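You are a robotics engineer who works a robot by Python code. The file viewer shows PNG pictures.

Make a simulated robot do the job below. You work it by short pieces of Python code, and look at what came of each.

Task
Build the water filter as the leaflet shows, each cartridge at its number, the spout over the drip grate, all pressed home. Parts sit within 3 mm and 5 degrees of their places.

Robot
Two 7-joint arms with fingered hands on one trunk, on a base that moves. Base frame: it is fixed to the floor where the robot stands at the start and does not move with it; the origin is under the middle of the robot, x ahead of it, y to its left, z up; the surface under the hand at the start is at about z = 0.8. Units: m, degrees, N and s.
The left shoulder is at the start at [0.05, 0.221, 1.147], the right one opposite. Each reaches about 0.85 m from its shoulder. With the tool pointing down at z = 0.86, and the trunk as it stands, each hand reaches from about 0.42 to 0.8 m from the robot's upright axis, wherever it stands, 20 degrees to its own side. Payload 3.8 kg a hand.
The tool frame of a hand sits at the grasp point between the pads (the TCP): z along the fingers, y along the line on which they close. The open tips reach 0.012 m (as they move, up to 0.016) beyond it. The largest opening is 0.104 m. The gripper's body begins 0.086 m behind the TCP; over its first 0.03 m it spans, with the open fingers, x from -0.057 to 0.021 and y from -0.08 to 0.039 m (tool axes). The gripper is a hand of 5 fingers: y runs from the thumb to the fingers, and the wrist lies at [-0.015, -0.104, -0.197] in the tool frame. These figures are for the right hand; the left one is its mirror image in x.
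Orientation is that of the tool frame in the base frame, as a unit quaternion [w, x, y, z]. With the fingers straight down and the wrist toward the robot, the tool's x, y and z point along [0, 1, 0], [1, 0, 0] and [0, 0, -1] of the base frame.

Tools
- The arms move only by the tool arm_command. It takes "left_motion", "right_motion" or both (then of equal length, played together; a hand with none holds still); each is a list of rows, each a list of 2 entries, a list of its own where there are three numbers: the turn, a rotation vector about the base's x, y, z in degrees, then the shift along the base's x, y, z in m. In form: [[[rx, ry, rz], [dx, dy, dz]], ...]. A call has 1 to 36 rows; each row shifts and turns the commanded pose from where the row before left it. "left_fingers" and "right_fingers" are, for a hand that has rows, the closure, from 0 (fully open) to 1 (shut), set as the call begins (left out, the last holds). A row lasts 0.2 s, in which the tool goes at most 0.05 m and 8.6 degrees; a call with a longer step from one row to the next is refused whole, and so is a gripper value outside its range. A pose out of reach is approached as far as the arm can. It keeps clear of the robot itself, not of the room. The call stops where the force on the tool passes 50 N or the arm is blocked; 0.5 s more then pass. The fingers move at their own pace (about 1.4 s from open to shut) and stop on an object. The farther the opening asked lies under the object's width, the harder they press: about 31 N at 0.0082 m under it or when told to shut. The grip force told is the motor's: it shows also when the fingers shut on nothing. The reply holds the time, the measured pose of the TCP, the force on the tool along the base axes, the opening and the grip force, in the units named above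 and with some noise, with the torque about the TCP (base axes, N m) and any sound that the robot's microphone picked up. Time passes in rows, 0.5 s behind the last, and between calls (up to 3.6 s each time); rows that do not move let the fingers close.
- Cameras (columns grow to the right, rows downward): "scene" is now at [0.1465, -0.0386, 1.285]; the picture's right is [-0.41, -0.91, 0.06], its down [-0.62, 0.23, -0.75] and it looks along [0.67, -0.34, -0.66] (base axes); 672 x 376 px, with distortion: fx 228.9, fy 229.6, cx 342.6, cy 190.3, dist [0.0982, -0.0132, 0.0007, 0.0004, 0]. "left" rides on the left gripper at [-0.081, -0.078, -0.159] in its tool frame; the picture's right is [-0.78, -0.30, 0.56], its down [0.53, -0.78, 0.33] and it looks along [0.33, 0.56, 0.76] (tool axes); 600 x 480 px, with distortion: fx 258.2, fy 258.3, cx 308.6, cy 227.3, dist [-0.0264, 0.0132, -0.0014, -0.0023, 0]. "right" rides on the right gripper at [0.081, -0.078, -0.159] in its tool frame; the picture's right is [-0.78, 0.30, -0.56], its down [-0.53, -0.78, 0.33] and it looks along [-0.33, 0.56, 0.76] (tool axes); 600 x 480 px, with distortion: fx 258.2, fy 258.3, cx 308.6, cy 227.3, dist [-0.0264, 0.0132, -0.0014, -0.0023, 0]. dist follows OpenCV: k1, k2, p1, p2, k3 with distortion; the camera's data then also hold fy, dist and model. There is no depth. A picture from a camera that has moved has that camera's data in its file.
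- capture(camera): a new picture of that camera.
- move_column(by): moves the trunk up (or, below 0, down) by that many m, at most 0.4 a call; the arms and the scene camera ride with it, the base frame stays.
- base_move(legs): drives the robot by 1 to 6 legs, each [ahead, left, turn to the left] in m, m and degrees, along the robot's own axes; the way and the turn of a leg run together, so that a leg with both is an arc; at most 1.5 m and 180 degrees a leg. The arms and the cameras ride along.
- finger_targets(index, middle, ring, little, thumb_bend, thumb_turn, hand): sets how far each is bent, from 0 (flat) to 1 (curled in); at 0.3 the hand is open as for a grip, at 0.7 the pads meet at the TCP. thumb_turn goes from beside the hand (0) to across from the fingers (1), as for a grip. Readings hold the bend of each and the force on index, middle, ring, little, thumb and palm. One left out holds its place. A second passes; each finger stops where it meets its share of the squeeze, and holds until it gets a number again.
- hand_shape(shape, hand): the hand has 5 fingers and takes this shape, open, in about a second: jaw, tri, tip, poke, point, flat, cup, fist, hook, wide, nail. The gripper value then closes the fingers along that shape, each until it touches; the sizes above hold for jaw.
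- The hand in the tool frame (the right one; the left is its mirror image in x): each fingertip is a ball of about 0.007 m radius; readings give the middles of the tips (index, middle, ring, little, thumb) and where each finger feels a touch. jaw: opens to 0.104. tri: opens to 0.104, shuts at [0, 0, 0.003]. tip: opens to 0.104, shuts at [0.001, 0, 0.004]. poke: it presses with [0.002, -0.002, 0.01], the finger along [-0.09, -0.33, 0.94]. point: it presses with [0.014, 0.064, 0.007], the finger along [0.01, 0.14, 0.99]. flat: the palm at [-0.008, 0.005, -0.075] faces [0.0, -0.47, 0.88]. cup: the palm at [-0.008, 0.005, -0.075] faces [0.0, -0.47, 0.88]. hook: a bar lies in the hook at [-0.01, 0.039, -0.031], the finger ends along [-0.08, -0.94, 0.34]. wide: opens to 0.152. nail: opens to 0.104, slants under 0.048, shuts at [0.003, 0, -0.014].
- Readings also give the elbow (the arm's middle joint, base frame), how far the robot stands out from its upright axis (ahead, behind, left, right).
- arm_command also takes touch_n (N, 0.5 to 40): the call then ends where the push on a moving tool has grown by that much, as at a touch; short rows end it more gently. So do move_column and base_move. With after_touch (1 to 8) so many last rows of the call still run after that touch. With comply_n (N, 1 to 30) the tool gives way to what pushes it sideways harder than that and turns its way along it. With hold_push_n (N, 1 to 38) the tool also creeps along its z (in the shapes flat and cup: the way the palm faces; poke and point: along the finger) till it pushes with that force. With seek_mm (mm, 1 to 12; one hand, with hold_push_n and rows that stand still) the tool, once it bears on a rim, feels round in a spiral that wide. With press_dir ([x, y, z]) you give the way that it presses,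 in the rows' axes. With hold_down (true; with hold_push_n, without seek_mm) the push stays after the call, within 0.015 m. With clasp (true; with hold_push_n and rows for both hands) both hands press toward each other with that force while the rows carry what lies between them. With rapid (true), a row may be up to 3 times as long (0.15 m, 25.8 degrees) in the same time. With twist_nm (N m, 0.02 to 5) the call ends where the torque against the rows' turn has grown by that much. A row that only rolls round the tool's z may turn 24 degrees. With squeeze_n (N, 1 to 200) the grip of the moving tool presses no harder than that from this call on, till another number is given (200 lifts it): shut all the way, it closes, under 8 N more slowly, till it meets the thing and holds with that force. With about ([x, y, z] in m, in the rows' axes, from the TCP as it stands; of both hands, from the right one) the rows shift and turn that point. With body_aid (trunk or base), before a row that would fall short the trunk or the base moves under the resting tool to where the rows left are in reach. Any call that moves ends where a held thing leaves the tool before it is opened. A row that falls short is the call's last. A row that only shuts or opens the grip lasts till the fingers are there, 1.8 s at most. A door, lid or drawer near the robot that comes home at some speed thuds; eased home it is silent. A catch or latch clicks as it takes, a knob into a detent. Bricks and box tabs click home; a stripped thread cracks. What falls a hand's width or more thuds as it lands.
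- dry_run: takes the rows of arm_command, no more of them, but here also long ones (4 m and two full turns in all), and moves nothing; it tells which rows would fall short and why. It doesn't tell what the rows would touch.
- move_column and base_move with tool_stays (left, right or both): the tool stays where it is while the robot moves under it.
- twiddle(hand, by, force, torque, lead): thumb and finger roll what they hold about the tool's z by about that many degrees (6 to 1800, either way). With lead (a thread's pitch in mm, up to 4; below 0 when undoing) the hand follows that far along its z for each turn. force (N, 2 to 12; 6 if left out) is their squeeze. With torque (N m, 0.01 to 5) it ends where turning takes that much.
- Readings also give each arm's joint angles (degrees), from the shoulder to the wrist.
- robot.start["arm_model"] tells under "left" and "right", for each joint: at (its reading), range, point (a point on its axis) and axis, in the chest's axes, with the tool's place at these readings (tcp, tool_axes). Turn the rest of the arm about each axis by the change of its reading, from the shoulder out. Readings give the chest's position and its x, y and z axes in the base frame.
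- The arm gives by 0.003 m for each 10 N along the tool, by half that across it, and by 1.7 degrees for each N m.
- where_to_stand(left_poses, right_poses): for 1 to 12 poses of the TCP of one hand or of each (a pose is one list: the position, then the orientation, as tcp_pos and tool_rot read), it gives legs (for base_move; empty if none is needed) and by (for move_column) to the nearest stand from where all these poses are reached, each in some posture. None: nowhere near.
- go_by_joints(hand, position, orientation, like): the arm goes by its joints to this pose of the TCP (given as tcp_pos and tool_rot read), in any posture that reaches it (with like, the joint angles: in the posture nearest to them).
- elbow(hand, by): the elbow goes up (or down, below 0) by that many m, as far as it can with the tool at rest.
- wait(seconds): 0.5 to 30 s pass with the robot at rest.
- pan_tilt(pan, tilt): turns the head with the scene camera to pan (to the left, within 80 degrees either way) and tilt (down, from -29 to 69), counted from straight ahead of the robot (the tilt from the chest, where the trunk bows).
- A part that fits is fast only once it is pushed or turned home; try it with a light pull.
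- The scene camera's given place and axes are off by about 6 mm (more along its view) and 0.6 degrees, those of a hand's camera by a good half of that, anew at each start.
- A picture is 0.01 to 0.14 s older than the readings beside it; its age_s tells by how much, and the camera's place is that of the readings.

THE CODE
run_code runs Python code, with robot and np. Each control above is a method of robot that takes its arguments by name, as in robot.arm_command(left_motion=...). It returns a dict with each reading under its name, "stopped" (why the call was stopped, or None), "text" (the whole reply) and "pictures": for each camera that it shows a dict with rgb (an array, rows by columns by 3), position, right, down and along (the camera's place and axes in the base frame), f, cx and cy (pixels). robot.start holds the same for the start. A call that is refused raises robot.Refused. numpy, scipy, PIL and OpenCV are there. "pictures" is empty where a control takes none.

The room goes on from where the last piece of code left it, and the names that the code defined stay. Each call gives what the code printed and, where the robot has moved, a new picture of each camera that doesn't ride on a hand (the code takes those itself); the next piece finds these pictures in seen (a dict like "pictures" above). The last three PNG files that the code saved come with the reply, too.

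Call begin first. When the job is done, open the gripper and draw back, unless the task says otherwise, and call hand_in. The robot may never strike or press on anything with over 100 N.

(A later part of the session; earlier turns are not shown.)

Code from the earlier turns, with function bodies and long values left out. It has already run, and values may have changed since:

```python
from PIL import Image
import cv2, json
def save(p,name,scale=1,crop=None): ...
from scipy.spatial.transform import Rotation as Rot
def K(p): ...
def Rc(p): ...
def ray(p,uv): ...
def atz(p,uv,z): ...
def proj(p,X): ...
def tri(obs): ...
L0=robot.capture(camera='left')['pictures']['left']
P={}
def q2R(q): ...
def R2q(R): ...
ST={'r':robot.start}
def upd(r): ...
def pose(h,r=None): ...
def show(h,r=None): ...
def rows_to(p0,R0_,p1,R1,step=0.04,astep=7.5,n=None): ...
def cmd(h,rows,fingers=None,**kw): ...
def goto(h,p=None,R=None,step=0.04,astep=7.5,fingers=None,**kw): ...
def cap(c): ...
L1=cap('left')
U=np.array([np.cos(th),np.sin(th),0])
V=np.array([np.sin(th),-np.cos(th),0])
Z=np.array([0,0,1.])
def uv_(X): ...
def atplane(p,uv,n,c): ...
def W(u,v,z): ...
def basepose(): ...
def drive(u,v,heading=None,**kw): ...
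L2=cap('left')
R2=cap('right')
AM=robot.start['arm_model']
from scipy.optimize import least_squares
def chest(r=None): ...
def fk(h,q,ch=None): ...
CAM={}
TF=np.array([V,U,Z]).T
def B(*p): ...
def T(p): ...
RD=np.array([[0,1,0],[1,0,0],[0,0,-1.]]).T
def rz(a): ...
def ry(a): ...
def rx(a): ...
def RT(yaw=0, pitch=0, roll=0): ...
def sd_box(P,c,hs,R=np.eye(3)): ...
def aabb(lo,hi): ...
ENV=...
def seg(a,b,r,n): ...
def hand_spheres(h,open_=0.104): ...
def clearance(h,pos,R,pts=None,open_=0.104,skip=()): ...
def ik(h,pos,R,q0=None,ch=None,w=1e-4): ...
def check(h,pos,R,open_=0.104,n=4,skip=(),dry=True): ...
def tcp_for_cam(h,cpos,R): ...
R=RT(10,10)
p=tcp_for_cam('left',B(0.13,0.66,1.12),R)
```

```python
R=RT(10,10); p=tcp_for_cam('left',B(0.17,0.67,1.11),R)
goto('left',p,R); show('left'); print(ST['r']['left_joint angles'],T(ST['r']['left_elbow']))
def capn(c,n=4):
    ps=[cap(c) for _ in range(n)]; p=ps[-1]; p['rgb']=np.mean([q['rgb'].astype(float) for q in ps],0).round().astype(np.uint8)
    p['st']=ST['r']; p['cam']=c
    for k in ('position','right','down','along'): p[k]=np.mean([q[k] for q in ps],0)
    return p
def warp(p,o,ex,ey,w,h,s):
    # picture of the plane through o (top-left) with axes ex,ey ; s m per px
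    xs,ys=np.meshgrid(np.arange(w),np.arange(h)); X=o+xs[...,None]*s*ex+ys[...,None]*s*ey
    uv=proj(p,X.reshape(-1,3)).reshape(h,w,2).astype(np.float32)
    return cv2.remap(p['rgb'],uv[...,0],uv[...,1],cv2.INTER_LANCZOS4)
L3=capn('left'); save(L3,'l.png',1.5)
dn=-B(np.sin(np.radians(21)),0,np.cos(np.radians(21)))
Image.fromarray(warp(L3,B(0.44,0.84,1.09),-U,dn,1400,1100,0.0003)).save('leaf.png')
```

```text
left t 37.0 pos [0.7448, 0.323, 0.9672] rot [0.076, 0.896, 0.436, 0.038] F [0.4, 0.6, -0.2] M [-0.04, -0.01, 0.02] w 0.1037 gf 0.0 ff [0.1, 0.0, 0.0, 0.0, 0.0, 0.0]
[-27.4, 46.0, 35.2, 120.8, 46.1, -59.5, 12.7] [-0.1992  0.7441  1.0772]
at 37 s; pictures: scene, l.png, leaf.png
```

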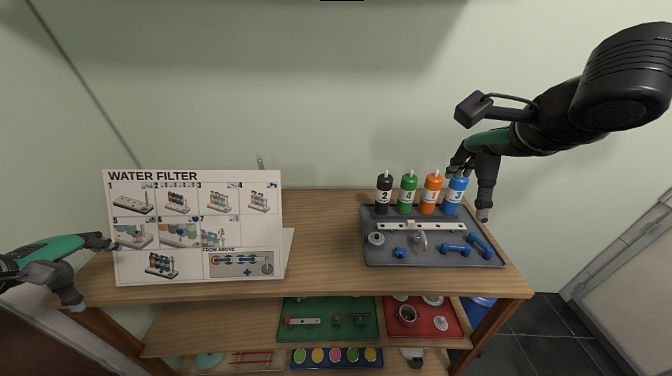

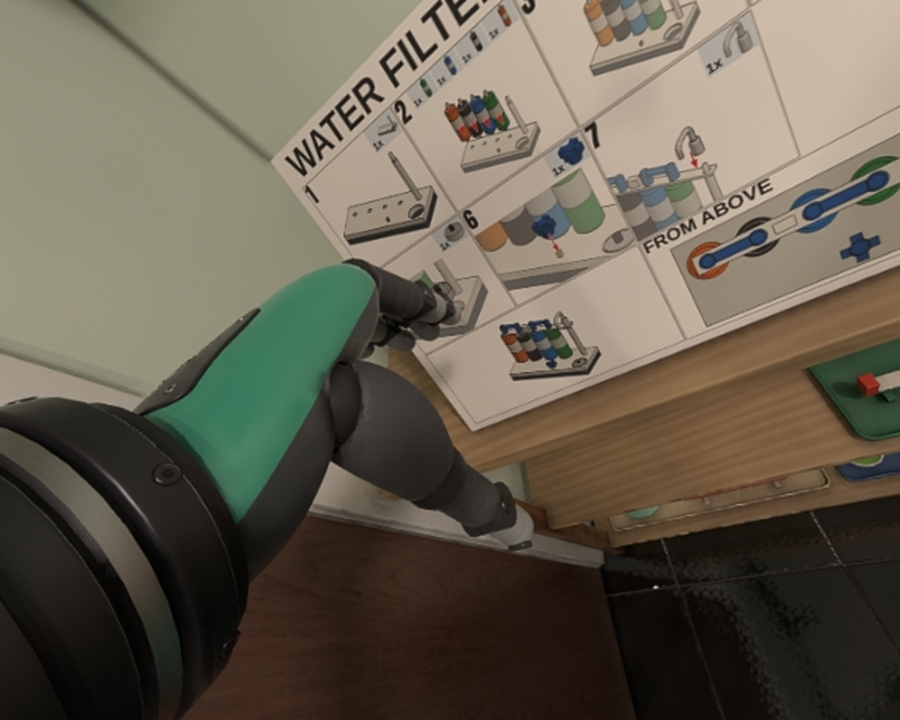

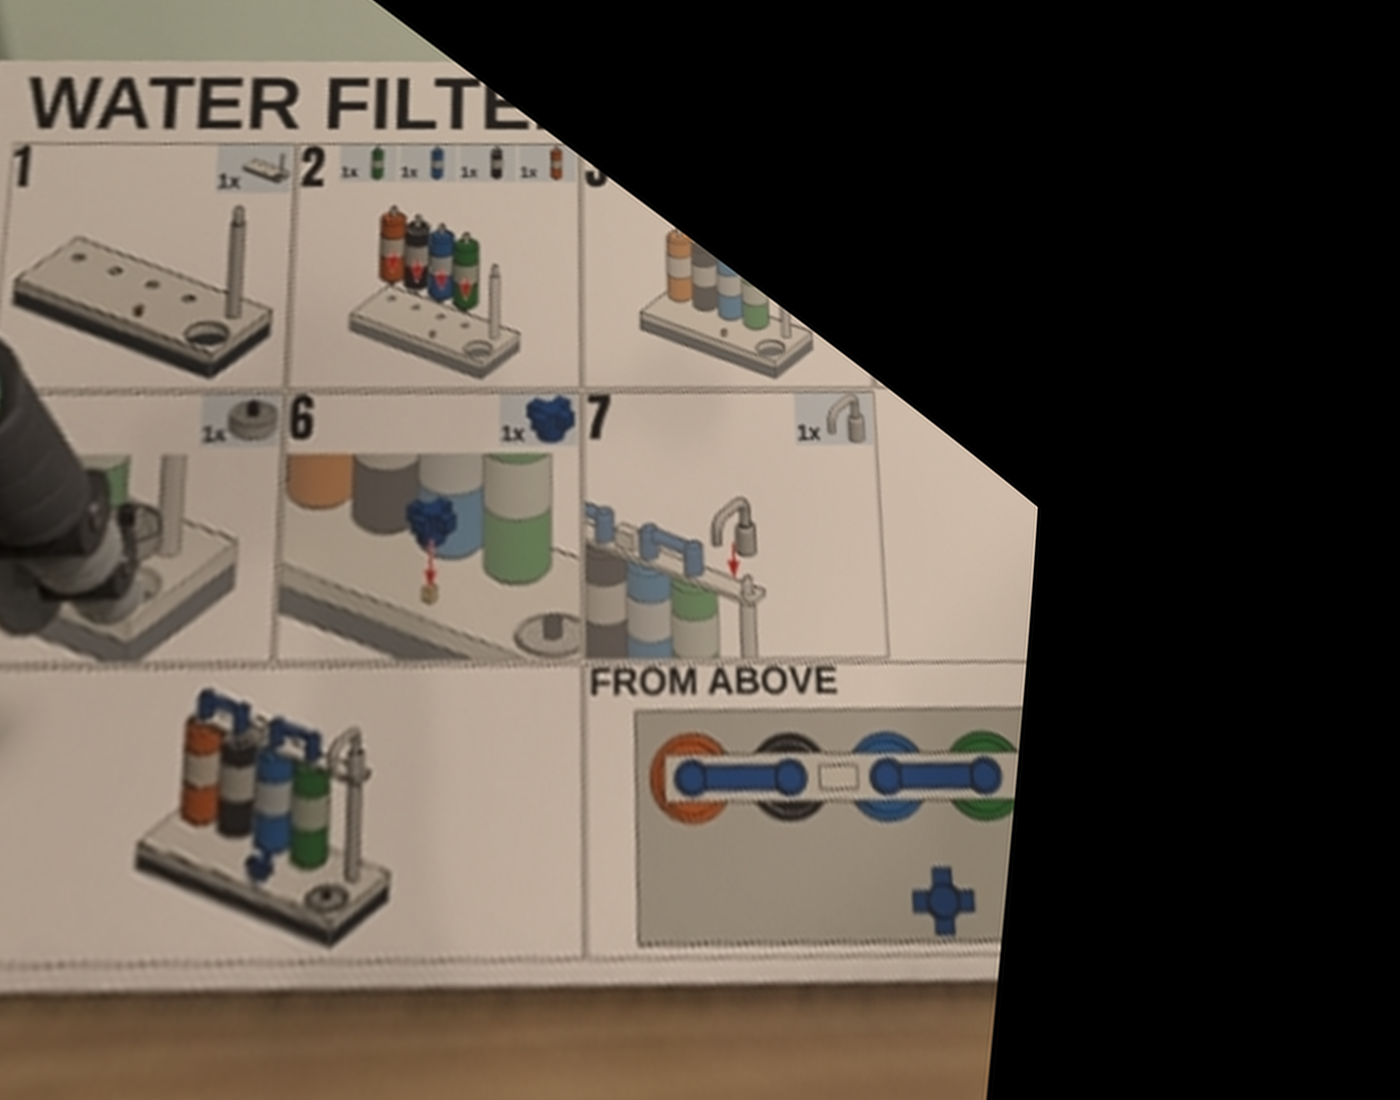

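```python
R=RT(0,25); p=tcp_for_cam('left',B(0.16,0.55,1.12),R); print(T(p)); check('left',p,R,n=2)
goto('left',p,R)
L4=capn('left'); save(L4,'l.png',1.5)
Image.fromarray(warp(L4,B(0.44,0.84,1.09),-U,dn,1400,1100,0.0003)).save('leaf.png')
```

```text
[0.2983 0.6333 1.0094]
 0.50 [-25.  43.  29. 129.  39. -56.  16.] e0.000 elb [-0.2   0.73  1.06] [('leaf', (0.055, 'hand0')), ('prop', (0.085, 'hand8')), ('table', (0.171, 'hand32'))]
 1.00 [-20.  40.  20. 134.  29. -53.  19.] e0.000 elb [-0.18  0.72  1.04] [('leaf', (0.048, 'hand8')), ('prop', (0.105, 'hand8')), ('table', (0.177, 'hand32'))]
every row is in reach
at 39 s; pictures: scene, l.png, leaf.png
```

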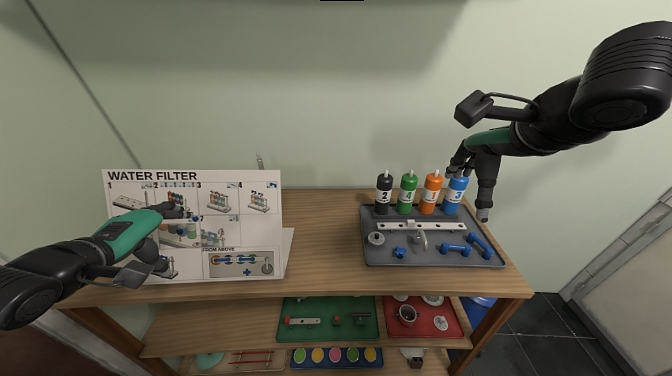

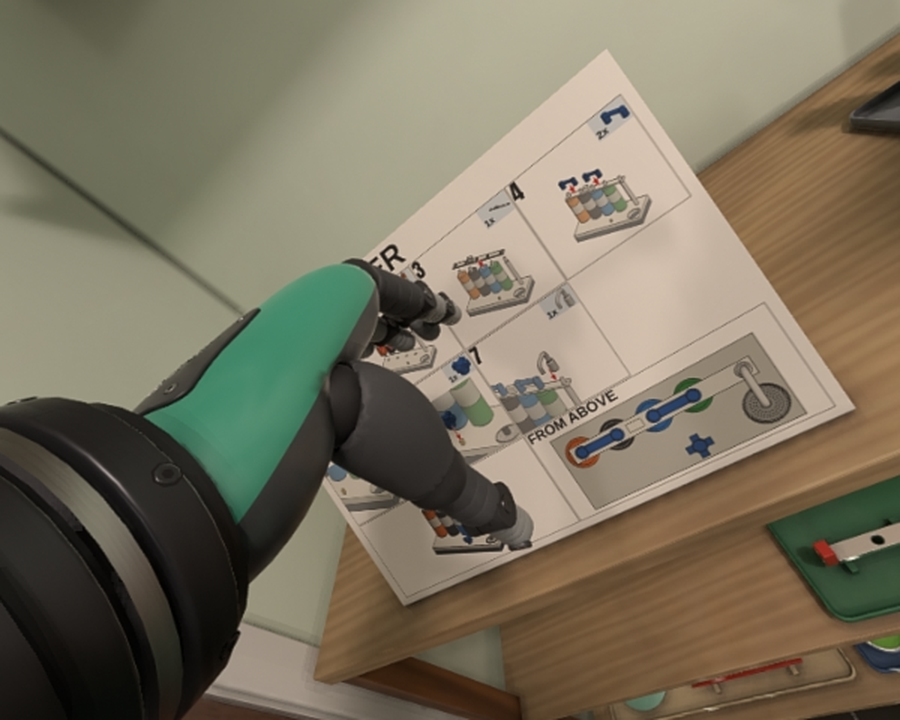

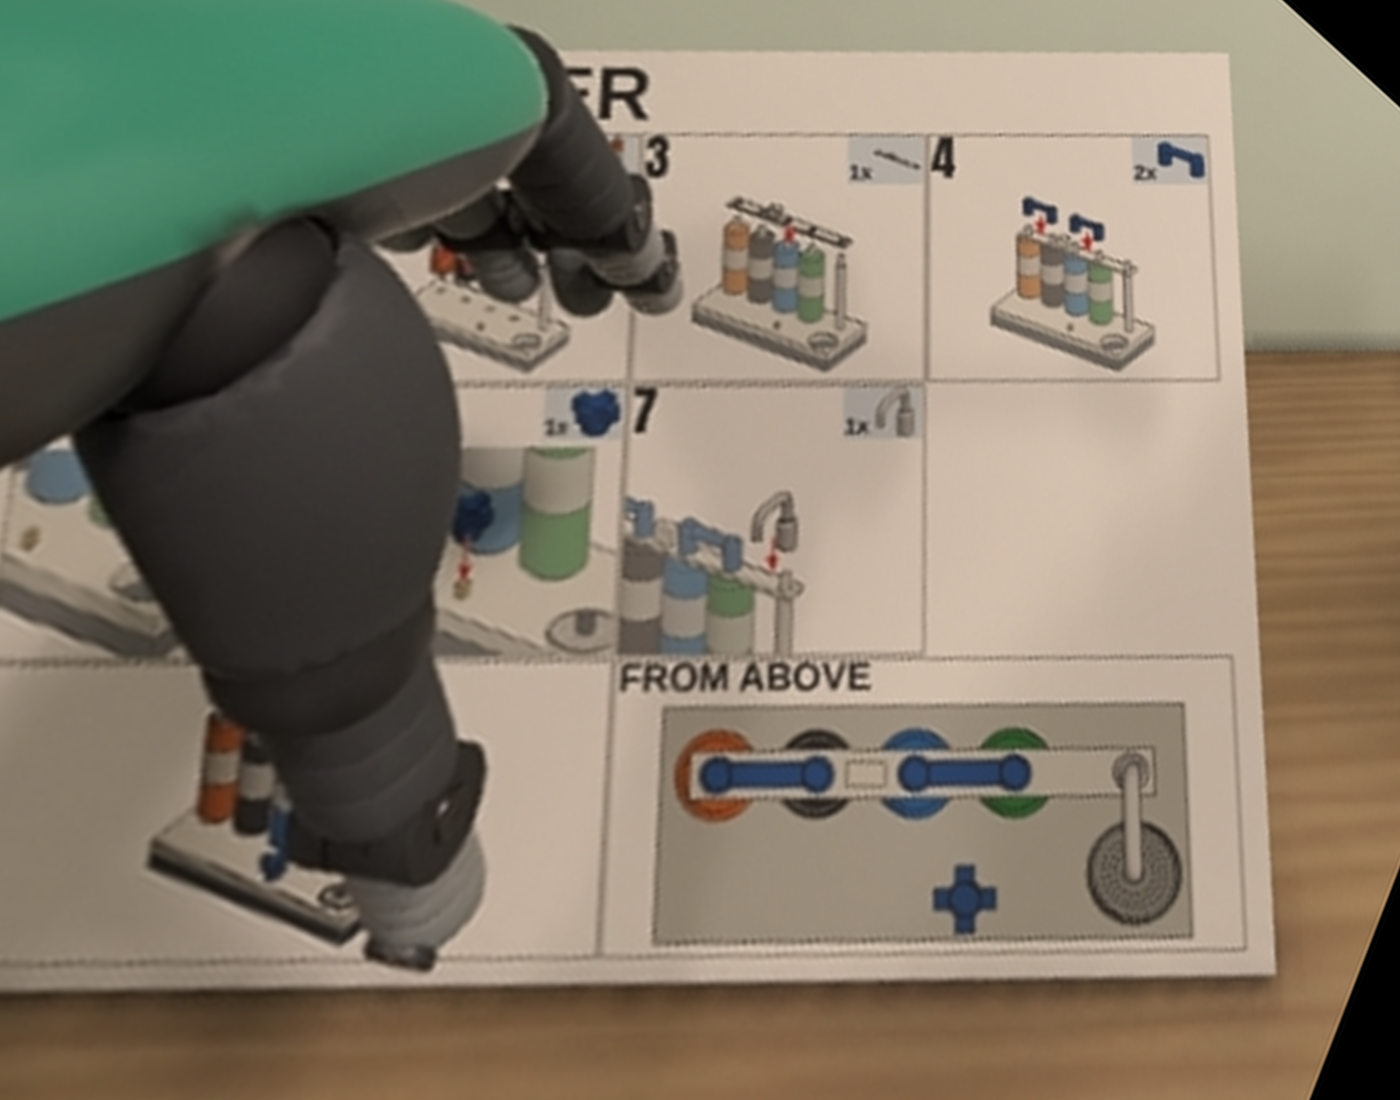

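```python
S1=seen['scene']
def tt(obs):
    X,res=tri([(p,np.array(uv,float)) for p,uv in obs]); return T(X),[r.tolist() for r in res]
s=1/1.5
print('BL',tt([(L3,(474*s,430*s)),(L4,(404*s,605*s)),(S1,(116.5,287))]))
print('BR',tt([(L4,(855*s,410*s)),(S1,(285,279)),(L2,(426,296))]))
print('TR',tt([(L4,(606*s,49*s)),(S1,(281,170)),(L2,(338,186))]))
print('TL',tt([(L3,(271*s,160*s)),(S1,(101,169)),(L1,(289,131))]))
print('table corner',tt([(L4,(314*s,680*s)),(S1,(42,305))]),T(atz(L4,(314*s,680*s),0.8)),T(atz(L4,(334*s,684*s),0.775)))
print('door bottom',T(atz(L3,(603*s,565*s),0)),T(atz(L1,(357,270),0)),T(atz(L1,(313,400),0)))
print('handle tip',tt([(L0,(232*s,322*s)),(P[(20,40)],(272,143)),(P[(80,35)],(555,205))]))
print('handle root',tt([(L0,(243*s,280*s)),(P[(20,40)],(296,140)),(P[(80,35)],(600,215))]))
print('foot',tt([(L2,(381,224)),(R2,(71,94)),(S1,(295,229))]))
print('wall',T(atz(L2,(450,100),0.8)),T(atz(R2,(200,100),0.8)),T(atz(L1,(500,100),0.8)),T(atz(L1,(331,115),0.8)))
print('base front',T(atz(L2,(590,362),0.2)),T(atz(L2,(590,362),0.35)),T(atz(R2,(10,363),0.2)),T(atz(R2,(10,363),0.35)))
for j4 in (2,20,40,60,90):
    q=list(AM['right']['at']);q[3]=j4; pts=fk('right',q)[2]; print(j4,np.linalg.norm(pts[5]-pts[1]))
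```

```text
BL (array([0.3202, 0.8603, 0.8249]), [[-0.4, 4.2], [-2.8, 5.6], [6.4, -4.7]])
BR (array([0.3374, 0.4567, 0.8023]), [[1.3, 4.7], [2.1, -2.9], [-0.4, 2.2]])
TR (array([0.4846, 0.4585, 1.0661]), [[-1.2, 1.4], [2.1, -1.5], [-0.4, 3.8]])
TL (array([0.4781, 0.8766, 1.068 ]), [[-4.8, 3.0], [7.1, -1.3], [-1.4, 1.8]])
table corner (array([0.3439, 1.1525, 0.6972]), [[0.9, 1.4], [-0.2, -1.2]]) [0.3018 1.0095 0.8   ] [0.3022 1.0064 0.775 ]
door bottom [0.2899 1.0489 0.    ] [0.2508 1.0828 0.    ] [-0.5436  1.0451  0.    ]
handle tip (array([0.1183, 1.1045, 0.9644]), [[3.1, 11.7], [5.9, -1.3], [2.4, -4.7]])
handle root (array([0.1991, 0.9957, 1.0219]), [[3.6, 10.1], [3.0, -2.2], [3.9, -2.2]])
foot (array([0.5368, 0.467 , 0.7843]), [[-0.9, 3.2], [2.0, 0.9], [1.1, -1.4]])
wall [0.7253 0.1606 0.8   ] [0.7059 0.3167 0.8   ] [0.7609 0.4713 0.8   ] [0.7481 1.0226 0.8   ]
base front [0.0897 0.2063 0.2   ] [0.108 0.23  0.35 ] [0.077  0.3564 0.2   ] [0.0963 0.3298 0.35  ]
2 0.6209762869424482
20 0.6209304875808543
40 0.6030202179845131
60 0.5668570622912589
90 0.48097274474363066
at 39 s; pictures: none, as the robot has not moved
```

```python
ENV['leaf']=(np.array([0.4075,0.665,0.935]),np.array([0.005,0.212,0.156]),ry(28.3))
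ENV['prop']=aabb([0.40,0.46,0.8],[0.53,0.87,0.92])
ENV['lwall']=aabb([-2,1.02,0],[1,2,3]); ENV['handle']=aabb([0.05,0.96,0.95],[0.25,1.05,1.12])
def view_pose(h,target,R,dist,uv):
    # TCP so that target shows at pixel uv at that distance
    d=np.array([(uv[0]-308.6)/258.2,(uv[1]-227.3)/258.3,1]); d/=np.linalg.norm(d)
    return target-R@(CAM[h][0]+CAM[h][1]@d*dist)
tg=B(0.41,0.62,0.94)
VIEWS=[((0,25,0),0.36,(400,170)),((-25,20,0),0.40,(330,110)),((25,25,0),0.36,(470,180)),((10,45,0),0.36,(440,280)),((0,25,-25),0.38,(340,140)),((10,20,25),0.38,(470,120)),((10,0,0),0.40,(390,110))]
q=ST['r']['left_joint angles']
for a,d,uv in VIEWS:
    R=RT(*a); p=view_pose('left',tg,R,d,uv); q,e=ik('left',p,R,q); pts=fk('left',q)[2]
    print(a,T(p).round(3),q.round(),round(e,3),T(pts[3]).round(2),clearance('left',p,R,pts)[:2])
```

```text
(0, 25, 0) [0.237 0.723 1.009] [-37.  34.  44. 133.  55. -46.  -3.] 0.0 [-0.26  0.7   1.06] [('leaf', (0.133, 'hand8')), ('prop', (0.145, 'hand8'))]
(-25, 20, 0) [0.21  0.794 0.933] [-24.  35.  46. 101.  91. -67. -58.] 0.0 [-0.21  0.71  1.04] [('handle', (0.022, 'hand49')), ('lwall', (0.082, 'hand49'))]
(25, 25, 0) [0.22  0.707 1.051] [ -6.   5.  35. 144.  14. -79.   1.] 0.021 [-0.15  0.56  0.96] [('leaf', (0.17, 'hand0')), ('handle', (0.184, 'hand28'))]
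(10, 45, 0) [0.265 0.664 1.077] [-21.   6.  31. 144.  29. -42.  -7.] 0.008 [-0.22  0.57  0.98] [('leaf', (0.159, 'hand0')), ('prop', (0.198, 'hand32'))]
(0, 25, -25) [0.187 0.678 0.917] [-29.   4.  44. 125.  74. -57. -28.] 0.0 [-0.26  0.56  0.99] [('table', (0.129, 'hand16')), ('leaf', (0.13, 'hand16'))]
(10, 20, 25) [0.217 0.731 1.099] [-11.  34.  36. 144.  26. -86.  -3.] 0.016 [-0.16  0.7   1.02] [('leaf', (0.187, 'hand0')), ('handle', (0.191, 'hand24'))]
(10, 0, 0) [0.183 0.719 1.057] [  -6.   31.   43.  137.   44. -105.    5.] 0.0 [-0.14  0.69  1.01] [('handle', (0.173, 'hand28')), ('leaf', (0.188, 'hand0'))]
at 39 s; pictures: none, as the robot has not moved
```

```python
def safe(h,p,R,m=0.035,open_=0.104,skip=(),n=5,q=None):
    p0,R0_=pose(h); q=ST['r'][h+'_joint angles']; rv=Rot.from_matrix(R@R0_.T).as_rotvec(); worst=(9,)
    for t in np.linspace(0,1,n+1)[1:]:
        pp=p0+(p-p0)*t; Rt=Rot.from_rotvec(rv*t).as_matrix()@R0_
        q,e=ik(h,pp,Rt,q); c=clearance(h,pp,Rt,fk(h,q)[2],open_,skip)[0]
        if c[1][0]<worst[0]: worst=(c[1][0],c[0],c[1][1],round(t,2))
    txt=robot.dry_run(**{h+'_motion':rows_to(p0,R0_,p,R,0.05,8)[:36]})['text'].split('\n')[0]
    ok=worst[0]>=m and 'every row' in txt
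    if not ok: print('NOT SAFE',worst,txt)
    return ok
def sgo(h,p,R=None,m=0.035,open_=0.104,skip=(),**kw):
    if R is None: R=pose(h)[1]
    if safe(h,p,R,m,open_,skip): goto(h,p,R,**kw); return True
    return False
CL=[L3,L4]
for a,d,uv in [((0,25,0),0.34,(400,170)),((-18,25,0),0.36,(390,150)),((22,25,0),0.30,(470,180)),((10,45,0),0.31,(440,280)),((0,25,-25),0.34,(340,140)),((10,20,20),0.30,(470,120)),((10,0,0),0.34,(390,110))]:
    R=RT(*a); p=view_pose('left',tg,R,d,uv)
    if sgo('left',p,R):
        upd(robot.wait(seconds=0.5)); CL.append(capn('left',3))
def sheet(ps,name,cols=3,s=0.75):
    ims=[cv2.resize(p['rgb'] if isinstance(p,dict) else p,None,fx=s,fy=s,interpolation=cv2.INTER_AREA if s<1 else cv2.INTER_CUBIC) for p in ps]
    while len(ims)%cols: ims.append(np.zeros_like(ims[0]))
    Image.fromarray(np.vstack([np.hstack(ims[i:i+cols]) for i in range(0,len(ims),cols)])).save(name)
sheet(CL,'a.png')
for p in CL:
    t,R=pose('left',p['st']); print(R.T@(p['position']-t),Rot.from_matrix(CAM['left'][1].T@R.T@Rc(p)).as_rotvec(degrees=True))
```

```text
goto err [-0.0021  0.0033 -0.0013] 0.1
[-0.0832 -0.0778 -0.158 ] [ 0.0741 -0.1525 -0.0527]
[-0.0829 -0.0776 -0.1585] [ 0.1284 -0.1165  0.1452]
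[-0.0823 -0.0787 -0.1573] [-0.0316 -0.2155  0.1583]
[-0.0825 -0.0789 -0.1596] [ 0.0952 -0.1263  0.0156]
[-0.0825 -0.0754 -0.1573] [ 0.1147 -0.0671 -0.0523]
[-0.082  -0.0779 -0.1584] [ 0.1078 -0.1931  0.2017]
[-0.0814 -0.0775 -0.1591] [ 0.1178 -0.0837  0.0852]
[-0.0818 -0.0791 -0.1587] [ 0.1986 -0.1624 -0.1773]
[-0.0817 -0.0783 -0.158 ] [ 0.2108 -0.0325  0.0247]
at 53 s; pictures: scene, a.png
```

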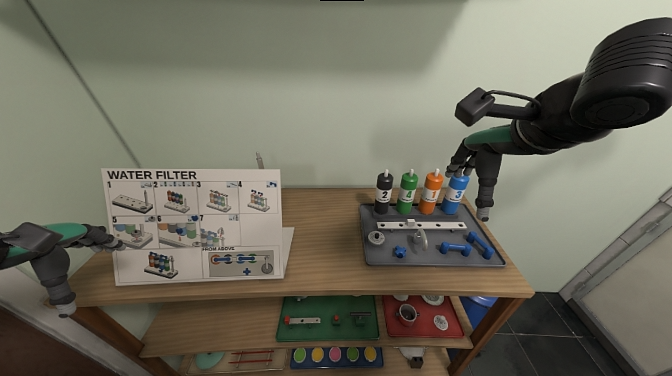

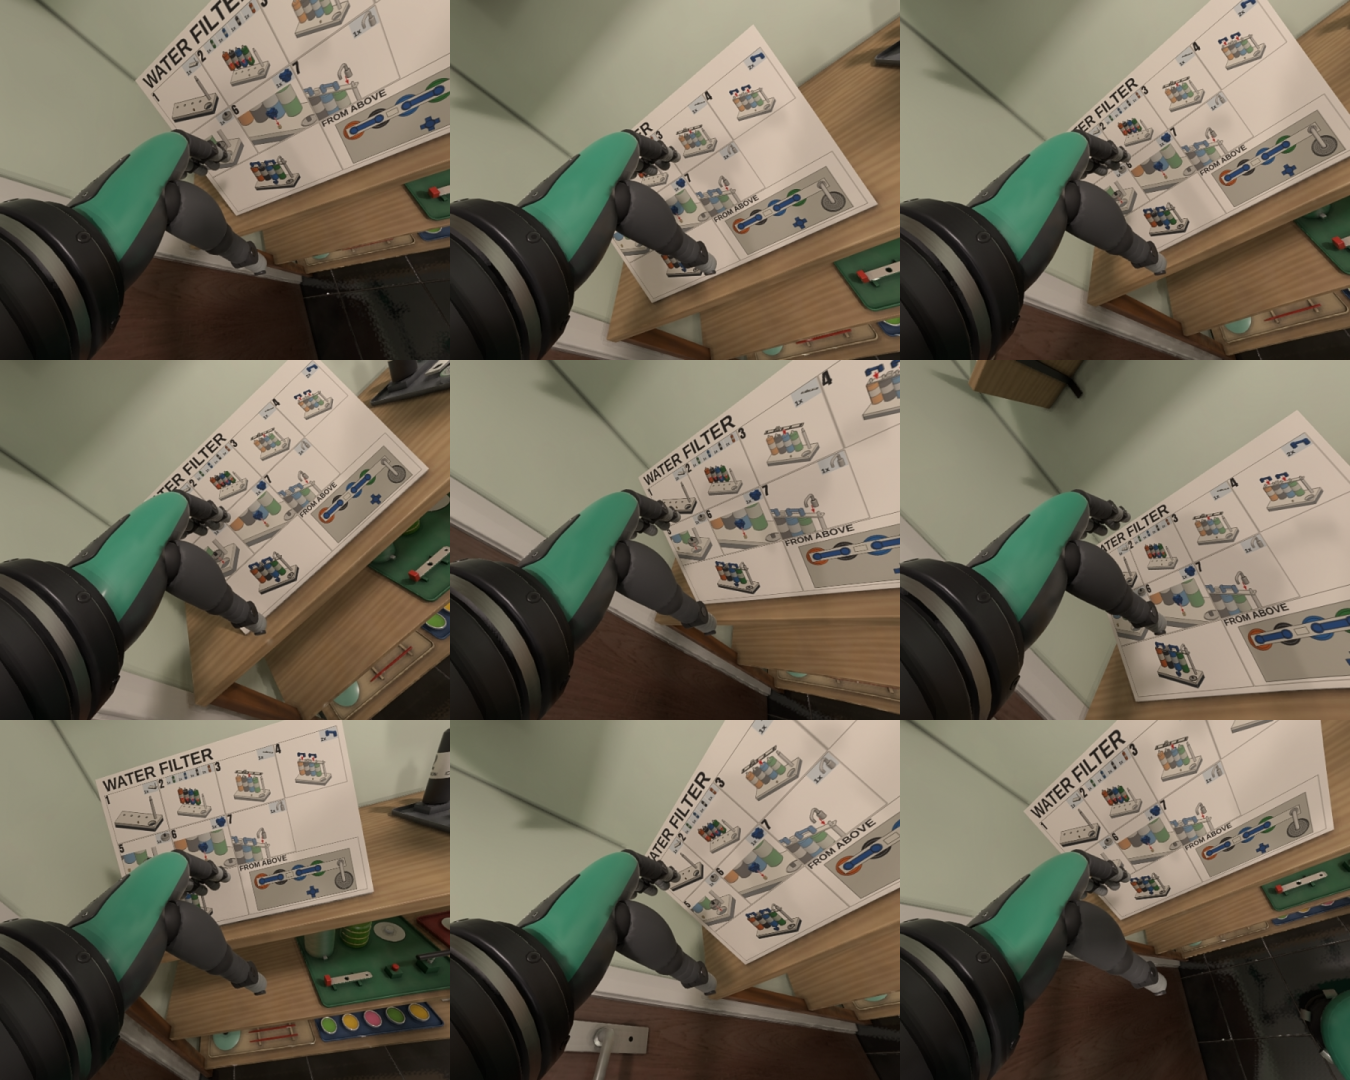

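```python
for i in range(4):
    p=cap('left'); print(p['position'],p['along'])
for i in range(4):
    r=upd(robot.wait(seconds=0.5)); print(r['left_tcp_pos'],r['left_tool_rot'],r['robot x, y, heading'],r['chest position'])
p=cap('left'); print(p['position'],p['along'])
dn=-B(np.sin(np.radians(28.3)),0,np.cos(np.radians(28.3))); O=B(0.485,0.885,1.08); SC=0.0007
def handmask(cam):
    m=np.full((480,600),255,np.uint8)
    poly=np.array([(0,255),(85,255),(160,195),(225,165),(260,172),(315,200),(312,230),(270,245),(300,280),(345,315),(365,355),(350,378),(300,358),(220,320),(205,360),(172,400),(160,480),(0,480)])
    if cam=='right': poly=np.c_[617-poly[:,0],poly[:,1]]
    cv2.fillPoly(m,[poly.astype(np.int32)],0); return m
def rect(p):
    g=warp(p,O,-U,dn,640,480,SC); pm=dict(p); pm['rgb']=handmask(p['cam']) if p['cam']!='scene' else np.full(p['rgb'].shape[:2],255,np.uint8)
    m=warp(pm,O,-U,dn,640,480,SC); return cv2.cvtColor(g,cv2.COLOR_RGB2GRAY),(m>250).astype(np.uint8)
RS=[rect(p) for p in CL]
sheet([np.dstack([g*m]*3) for g,m in RS],'a.png',3,0.7)
```

```text
[0.5725 0.2957 1.173 ] [ 0.6432 -0.0764 -0.7619]
[0.5725 0.2957 1.173 ] [ 0.6432 -0.0764 -0.7619]
[0.5725 0.2957 1.173 ] [ 0.6432 -0.0764 -0.7619]
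[0.5725 0.2957 1.173 ] [ 0.6432 -0.0764 -0.7619]
[0.6843, 0.3127, 1.0149] [-0.001, 0.898, 0.441, 0.0] [0.1238, 0.3075, -48.1] [0.1134, 0.3231, 1.2503]
[0.6844, 0.3127, 1.0148] [-0.001, 0.898, 0.441, 0.0] [0.1238, 0.3075, -48.1] [0.1134, 0.3231, 1.2503]
[0.6844, 0.3127, 1.0148] [-0.001, 0.898, 0.441, 0.0] [0.1238, 0.3075, -48.1] [0.1134, 0.3231, 1.2503]
[0.6844, 0.3128, 1.0148] [-0.001, 0.898, 0.441, 0.0] [0.1238, 0.3075, -48.1] [0.1134, 0.3231, 1.2503]
[0.5726 0.2956 1.1729] [ 0.6434 -0.0762 -0.7617]
at 55 s; pictures: scene, a.png
```

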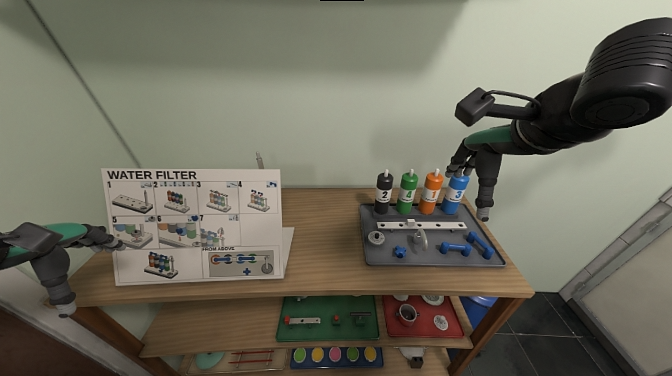

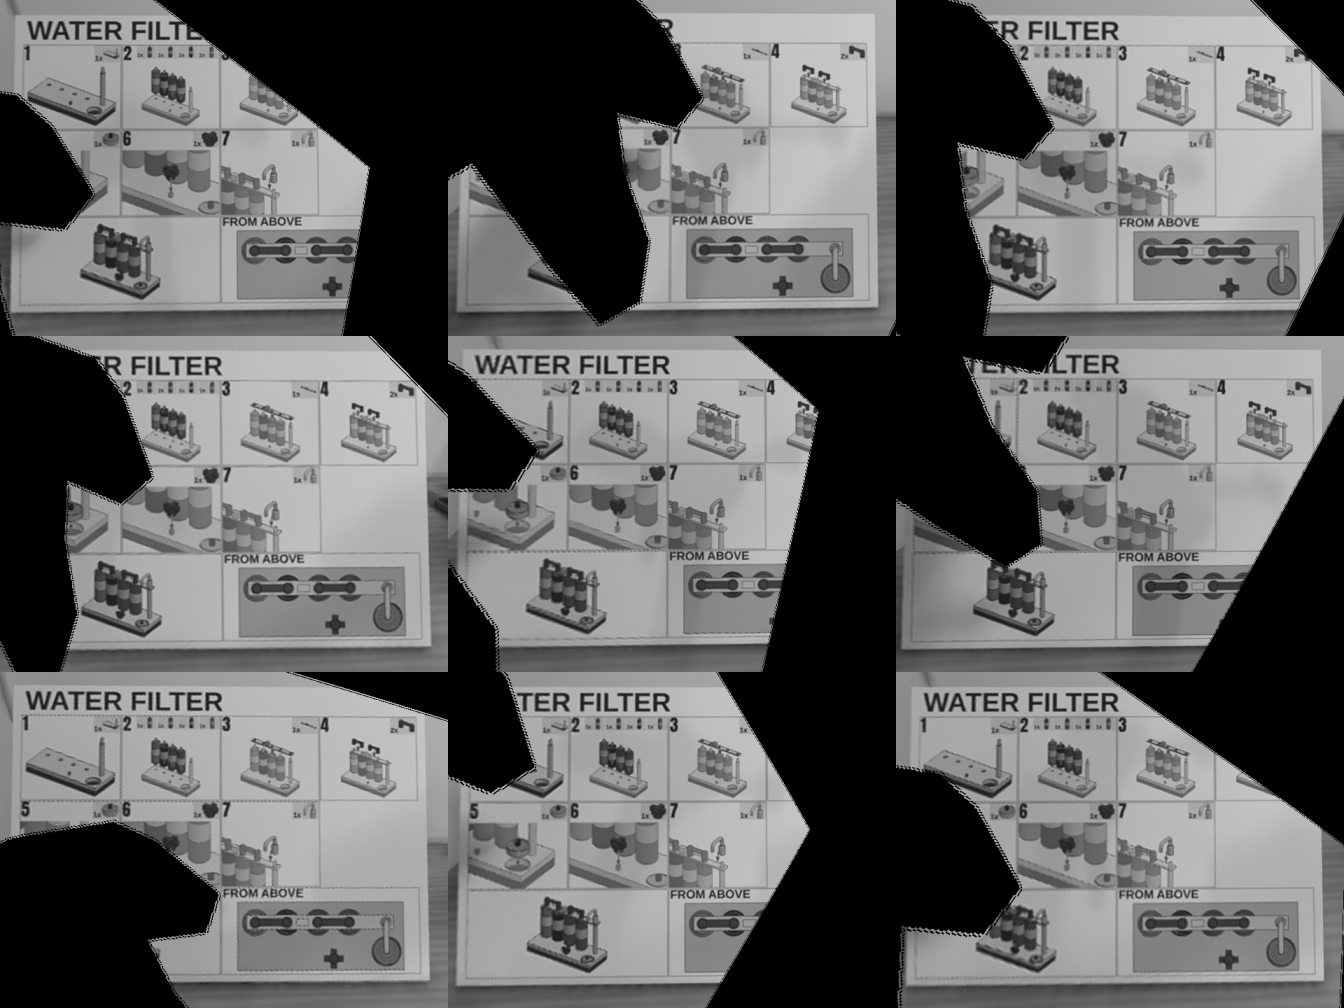

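```python
from scipy.sparse import lil_matrix
HW=17
def make_tracks(RS):
    tm=[]
    for g,m in RS:
        mm=cv2.erode(m,np.ones((2*HW+7,2*HW+7),np.uint8)); mm[:45]=0; mm[420:]=0; mm[:,:45]=0; mm[:,590:]=0
        c=cv2.goodFeaturesToTrack(cv2.GaussianBlur(g,(0,0),1.5),80,0.04,25,mask=mm,blockSize=11)
        for x,y in c[:,0].astype(int):
            if all(np.hypot(x-a,y-b)>28 for a,b,_ in tm): tm.append((x,y,g[y-HW:y+HW+1,x-HW:x+HW+1]))
    return tm
def match(tm,ps,RS,S=16,thr=0.8):
    obs=[]
    for j,(p,(g,m)) in enumerate(zip(ps,RS)):
        gp=cv2.copyMakeBorder(g,40,40,40,40,cv2.BORDER_REPLICATE); mp=cv2.copyMakeBorder(m,40,40,40,40,cv2.BORDER_CONSTANT,value=0)
        for i,(x,y,t) in enumerate(tm):
            w=gp[y+40-HW-S:y+40+HW+S+1,x+40-HW-S:x+40+HW+S+1]
            c=cv2.matchTemplate(cv2.GaussianBlur(w,(0,0),1),cv2.GaussianBlur(t,(0,0),1),cv2.TM_CCOEFF_NORMED); _,mx,_,(a,b)=cv2.minMaxLoc(c)
            if mx<thr or min(a,b)<1 or max(a,b)>2*S-1: continue
            xx,yy=x+a-S,y+b-S
            if mp[yy+40-HW:yy+41+HW,xx+40-HW:xx+41+HW].min()==0: continue
            dx=(c[b,a-1]-c[b,a+1])/(2*(c[b,a-1]-2*mx+c[b,a+1])); dy=(c[b-1,a]-c[b+1,a])/(2*(c[b-1,a]-2*mx+c[b+1,a]))
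            X=O-U*SC*(xx+dx)+dn*SC*(yy+dy); obs.append((j,i,proj(p,X)[0]))
    return obs
def projf(p,Xc):
    x=Xc[:,0]/Xc[:,2];y=Xc[:,1]/Xc[:,2];k1,k2,p1,p2,_=p['dist'];r2=x*x+y*y;k=1+k1*r2+k2*r2*r2
    return np.c_[p['f']*(x*k+2*p1*x*y+p2*(r2+2*x*x))+p['cx'],p['fy']*(y*k+p1*(r2+2*y*y)+2*p2*x*y)+p['cy']]
TM=make_tracks(RS); OBS=match(TM,CL,RS); print(len(TM),len(OBS))
def ba(ps,obs,tm,poses,groups,perview=0,prior=(0.004,0.4)):
    ng=max(groups)+1; n=len(tm); X0=np.array([O-U*SC*x+dn*SC*y for x,y,_ in tm]); nrm=np.cross(U,dn)
    J=np.array([o[0] for o in obs]);I=np.array([o[1] for o in obs]);UV=np.array([o[2] for o in obs]); ab=np.array([(x-320,y-240) for x,y,_ in tm])*SC
    nv=len(ps) if perview else 0
    def unpack(z):
        he=z[:6*ng].reshape(ng,6); pl=z[6*ng:6*ng+3]; d=z[6*ng+3:6*ng+3+2*n].reshape(n,2); pv=z[6*ng+3+2*n:].reshape(nv,6)
        X=X0+d[:,:1]*U+d[:,1:]*dn+(pl[0]+ab@pl[1:])[:,None]*nrm; return he,X,d,pv
    def f(z):
        he,X,d,pv=unpack(z); out=np.zeros((len(obs),2))
        for j,p in enumerate(ps):
            c,R=poses[j]; e=he[groups[j]]+(pv[j] if nv else 0); c=c+R@e[:3]; R=R@Rot.from_rotvec(e[3:]).as_matrix(); k=J==j
            out[k]=projf(p,(X[I[k]]-c)@R)-UV[k]
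        return np.r_[out.ravel()/0.3,(he[:,:3]/prior[0]).ravel(),(np.degrees(he[:,3:])/prior[1]).ravel(),d.ravel()/0.05,(pv[:,:3]/0.0005).ravel(),(np.degrees(pv[:,3:])/0.1).ravel()]
    s=least_squares(f,np.zeros(6*ng+3+2*n+6*nv),loss='soft_l1',x_scale=0.001,max_nfev=30)
    he,X,d,pv=unpack(s.x); res=s.fun[:2*len(obs)].reshape(-1,2)*0.3
    sd=np.sqrt(np.diag(np.linalg.inv(s.jac.T@s.jac)))[:6*ng].reshape(ng,6)
    print('rms',np.sqrt((res**2).mean()).round(3),'med',np.median(np.abs(res)).round(3),'per view',[round(float(np.sqrt((res[J==j]**2).mean())),2) for j in range(len(ps))])
    for e,q in zip(he,sd): print(' t mm',(e[:3]*1e3).round(2),'r deg',np.degrees(e[3:]).round(3),'sd',(q[:3]*1e3).round(2),np.degrees(q[3:]).round(3))
    return he,X,pv
NOM={'left':(np.array([-0.081,-0.078,-0.159]),None),'right':(np.array([0.081,-0.078,-0.159]),None)}
pa=[(np.array(p['position']),Rc(p)) for p in CL]
pb=[(pose('left',p['st'])[0]+pose('left',p['st'])[1]@CAM['left'][0],pose('left',p['st'])[1]@CAM['left'][1]) for p in CL]
heA,XA,_=ba(CL,OBS,TM,pa,[0]*len(CL))
heB,XB,_=ba(CL,OBS,TM,pb,[0]*len(CL))
```

```text
80 496
rms 0.349 med 0.186 per view [0.25, 0.62, 0.47, 0.28, 0.43, 0.36, 0.2, 0.26, 0.09]
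 t mm [-2.38  6.89 -2.09] r deg [ 0.309 -0.044 -0.223] sd [0.23 0.31 0.13] [0.042 0.038 0.027]
rms 0.489 med 0.218 per view [0.41, 0.46, 0.79, 0.14, 0.7, 0.51, 0.41, 0.32, 0.28]
 t mm [-2.91  4.35 -1.64] r deg [ 0.183 -0.088 -0.041] sd [0.28 0.3  0.13] [0.044 0.045 0.031]
at 55 s; pictures: none, as the robot has not moved
```

```python
heA,XA,pv=ba(CL,OBS,TM,pa,[0]*len(CL),perview=1); print((pv[:,:3]*1e3).round(1),np.degrees(pv[:,3:]).round(2))
heB,XB,pv=ba(CL,OBS,TM,pb,[0]*len(CL),perview=1); print((pv[:,:3]*1e3).round(1),np.degrees(pv[:,3:]).round(2))
def corr(p,e):
    q=dict(p); R=Rc(p); q['position']=np.array(p['position'])+R@e[:3]; R=R@Rot.from_rotvec(e[3:]).as_matrix()
    q['right'],q['down'],q['along']=R.T; return q
def zoom(p,box,s,pts=(),circ=(),gain=1.0,grid=0):
    x0,y0,x1,y1=[int(v) for v in box]
    M=np.array([[s,0,-(x0)*s],[0,s,-(y0)*s]],float)
    im=cv2.warpAffine(p['rgb'],M,(int((x1-x0)*s),int((y1-y0)*s)),flags=cv2.INTER_CUBIC)
    if gain!=1: im=np.clip(255*(im/255.)**(1/gain),0,255).astype(np.uint8)
    for uv,col in pts: cv2.drawMarker(im,(int(round((uv[0]-x0)*s)),int(round((uv[1]-y0)*s))),col,cv2.MARKER_CROSS,9,1)
    for uv,r,col in circ: cv2.circle(im,(int((uv[0]-x0)*s),int((uv[1]-y0)*s)),int(r*s),col,1)
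    if grid:
        for x in range((x0//grid+1)*grid,x1,grid): cv2.line(im,(int((x-x0)*s),0),(int((x-x0)*s),8),(255,255,0),1); cv2.putText(im,str(x),(int((x-x0)*s)-12,20),0,0.4,(255,255,0),1)
        for y in range((y0//grid+1)*grid,y1,grid): cv2.line(im,(0,int((y-y0)*s)),(8,int((y-y0)*s)),(255,255,0),1); cv2.putText(im,str(y),(10,int((y-y0)*s)+4),0,0.4,(255,255,0),1)
    return im
p=CL[5]; t,R=pose('left',p['st']); tips=t+np.array(p['st']['left_fingertips'])@R.T
cs=[]
for q,col in [(p,(255,0,0)),(corr(p,heA[0]),(0,255,0))]:
    for X in tips[[0,1,4]]: cs.append((proj(q,X)[0],258*0.007/((X-q['position'])@q['along']),col))
Image.fromarray(zoom(p,(230,170,390,390),5,circ=cs,gain=1.4)).save('a.png')
```

```text
rms 0.053 med 0.028 per view [0.04, 0.05, 0.05, 0.05, 0.06, 0.07, 0.04, 0.06, 0.05]
 t mm [-2.94  6.32 -2.28] r deg [ 0.011  0.067 -0.213] sd [1.11 0.98 1.09] [0.137 0.132 0.14 ]
[[-0.   0.4 -0.1]
 [ 0.   0.4 -0. ]
 [-0.5 -0.  -0.8]
 [ 0.1 -0.   0.4]
 [-0.1  0.4 -0.8]
 [ 0.1 -0.3  0.4]
 [-0.1 -0.1  0.2]
 [ 0.8 -0.5  0.6]
 [-0.1 -0.1 -0.2]] [[-0.05 -0.02  0.03]
 [-0.05  0.03  0.01]
 [ 0.06 -0.   -0.08]
 [-0.03  0.    0.03]
 [ 0.02  0.04 -0.  ]
 [ 0.03 -0.02 -0.05]
 [ 0.02 -0.05 -0.  ]
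 [-0.01  0.03  0.04]
 [ 0.02 -0.   -0.  ]]
rms 0.053 med 0.027 per view [0.05, 0.05, 0.05, 0.05, 0.06, 0.07, 0.05, 0.05, 0.05]
 t mm [-2.3   4.47 -1.95] r deg [ 0.018  0.177 -0.135] sd [1.12 0.97 1.02] [0.15  0.145 0.149]
[[ 0.8  0.2 -0.2]
 [ 0.2  0.  -0.1]
 [-0.   0.7 -0.1]
 [-0.1 -0.2 -0.1]
 [ 0.1 -0.4  0.7]
 [-0.2 -0.   0.4]
 [-0.5  0.1  0.6]
 [-0.  -0.2 -0.7]
 [-0.   0.1 -0.3]] [[-0.04  0.    0.  ]
 [ 0.01  0.05  0.06]
 [-0.08 -0.02  0.03]
 [ 0.02  0.01 -0.07]
 [ 0.05  0.06 -0.07]
 [ 0.   -0.1   0.08]
 [-0.04 -0.06 -0.02]
 [ 0.06 -0.   -0.08]
 [ 0.02  0.06  0.05]]
at 55 s; pictures: a.png
```

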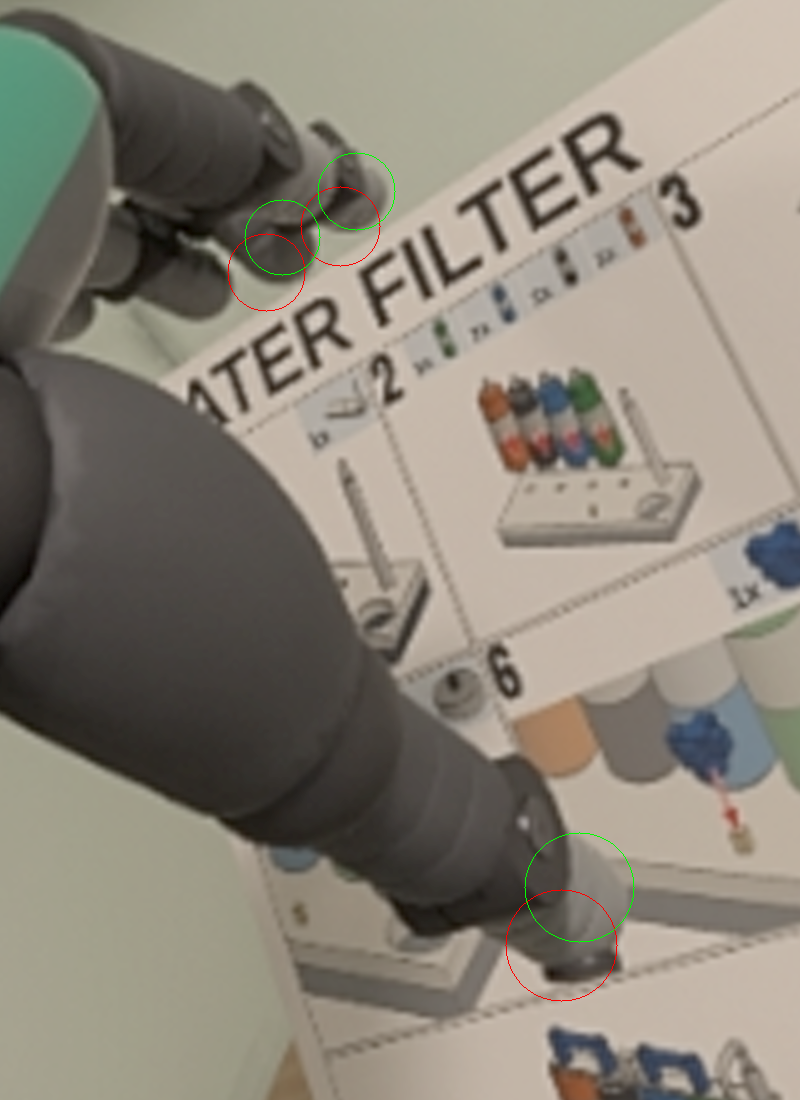

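```python
HE={'left':heA[0].copy(),'right':np.zeros(6),'scene':np.zeros(6)}
def shot(c,n=3):
    p=capn(c,n); q=corr(p,HE[c]); q['raw']=p; return q
print(sgo('left',B(0.27,0.55,1.19),RT(0,15)))
print(T(ST['r']['left_elbow']),T(pose('right')[0]),T(ST['r']['right_elbow']))
print(sgo('right',B(0.28,0.08,1.17),RT(0,15)))
print(T(ST['r']['right_elbow']),ST['r']['right_joint angles'])
r=upd(robot.elbow(hand='right',by=-0.25)); print(T(ST['r']['right_elbow']),ST['r']['right_joint angles'],ST['r']['stands out'])
r=upd(robot.elbow(hand='left',by=-0.15)); print(T(ST['r']['left_elbow']),ST['r']['left_joint angles'],ST['r']['stands out'])
```

```text
True
[-0.0858  0.8122  1.2817] [0.2963 0.0795 1.1414] [-0.0463 -0.1538  1.4186]
True
[-0.0908 -0.1787  1.3837] [-1.4, 116.4, 19.5, 140.4, 67.2, -54.3, 75.2]
[-0.0545 -0.2056  1.2807] [-60.3, 99.6, 81.9, 140.5, 61.2, -73.2, 64.8] [0.498, 0.376, 0.579, 0.57]
[-0.0865  0.8107  1.2776] [-24.7, 94.6, 51.1, 140.0, 68.0, -71.2, 57.8] [0.499, 0.376, 0.579, 0.57]
at 61 s; pictures: scene
```

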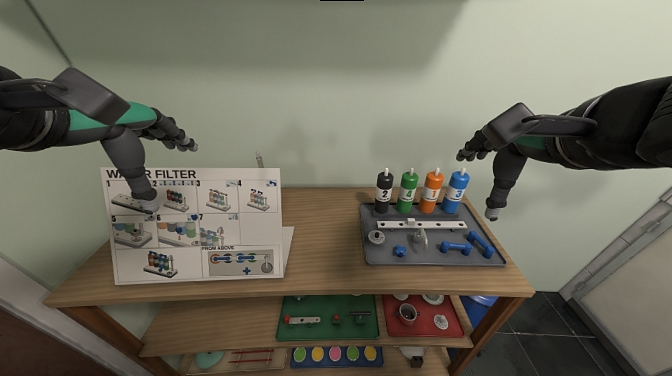

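```python
drive(0.37,-0.02); print(ST['r']['stands out'],T(ST['r']['chest position']))
ENV['riser']=aabb([0.68,0.6,0.8],[0.71,0.635,1.01])
def plan(h,lst,open_=0.104,skip=(),ch=None,q=None):
    q=q if q is not None else ST['r'][h+'_joint angles']
    for p,R in lst:
        q,e=ik(h,p,R,q,ch); pts=fk(h,q,ch)[2]
        print(T(p).round(3),q.round(),round(e,3),'elb',T(pts[3]).round(2),clearance(h,p,R,pts,open_,skip)[:3])
plan('left',[(B(0.58,0.70,1.16),RT(0,0)),(B(0.60,0.78,1.14),RT(10,0)),(B(0.60,0.60,1.12),RT(30,0))])
L5=shot('left'); R5=shot('right'); sheet([L5,R5],'a.png',2,1.2)
```

```text
base at [ 0.3705 -0.0214  0.    ] -48.0
[0.496, 0.383, 0.577, 0.571] [-0.0423  0.3707  1.2474]
[0.58 0.7  1.16] [-52. 125.  59.  83.  93. -57.  27.] 0.0 elb [0.16 0.82 1.34] [('shelf', (0.059, 'hand49')), ('leaf', (0.083, 'hand32')), ('brk2', (0.09, 'hand49'))]
[0.6  0.78 1.14] [-56. 125.  57.  72.  93. -56.  27.] 0.0 elb [0.17 0.82 1.33] [('brk2', (0.068, 'hand49')), ('shelf', (0.071, 'hand49')), ('leaf', (0.077, 'hand32'))]
[0.6  0.6  1.12] [-56. 146.  55.  81.  81. -68.  78.] 0.0 elb [0.23 0.73 1.36] [('leaf', (0.068, 'hand32')), ('wall', (0.086, 'hand4')), ('shelf', (0.09, 'hand49'))]
at 62 s; pictures: scene, a.png
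```

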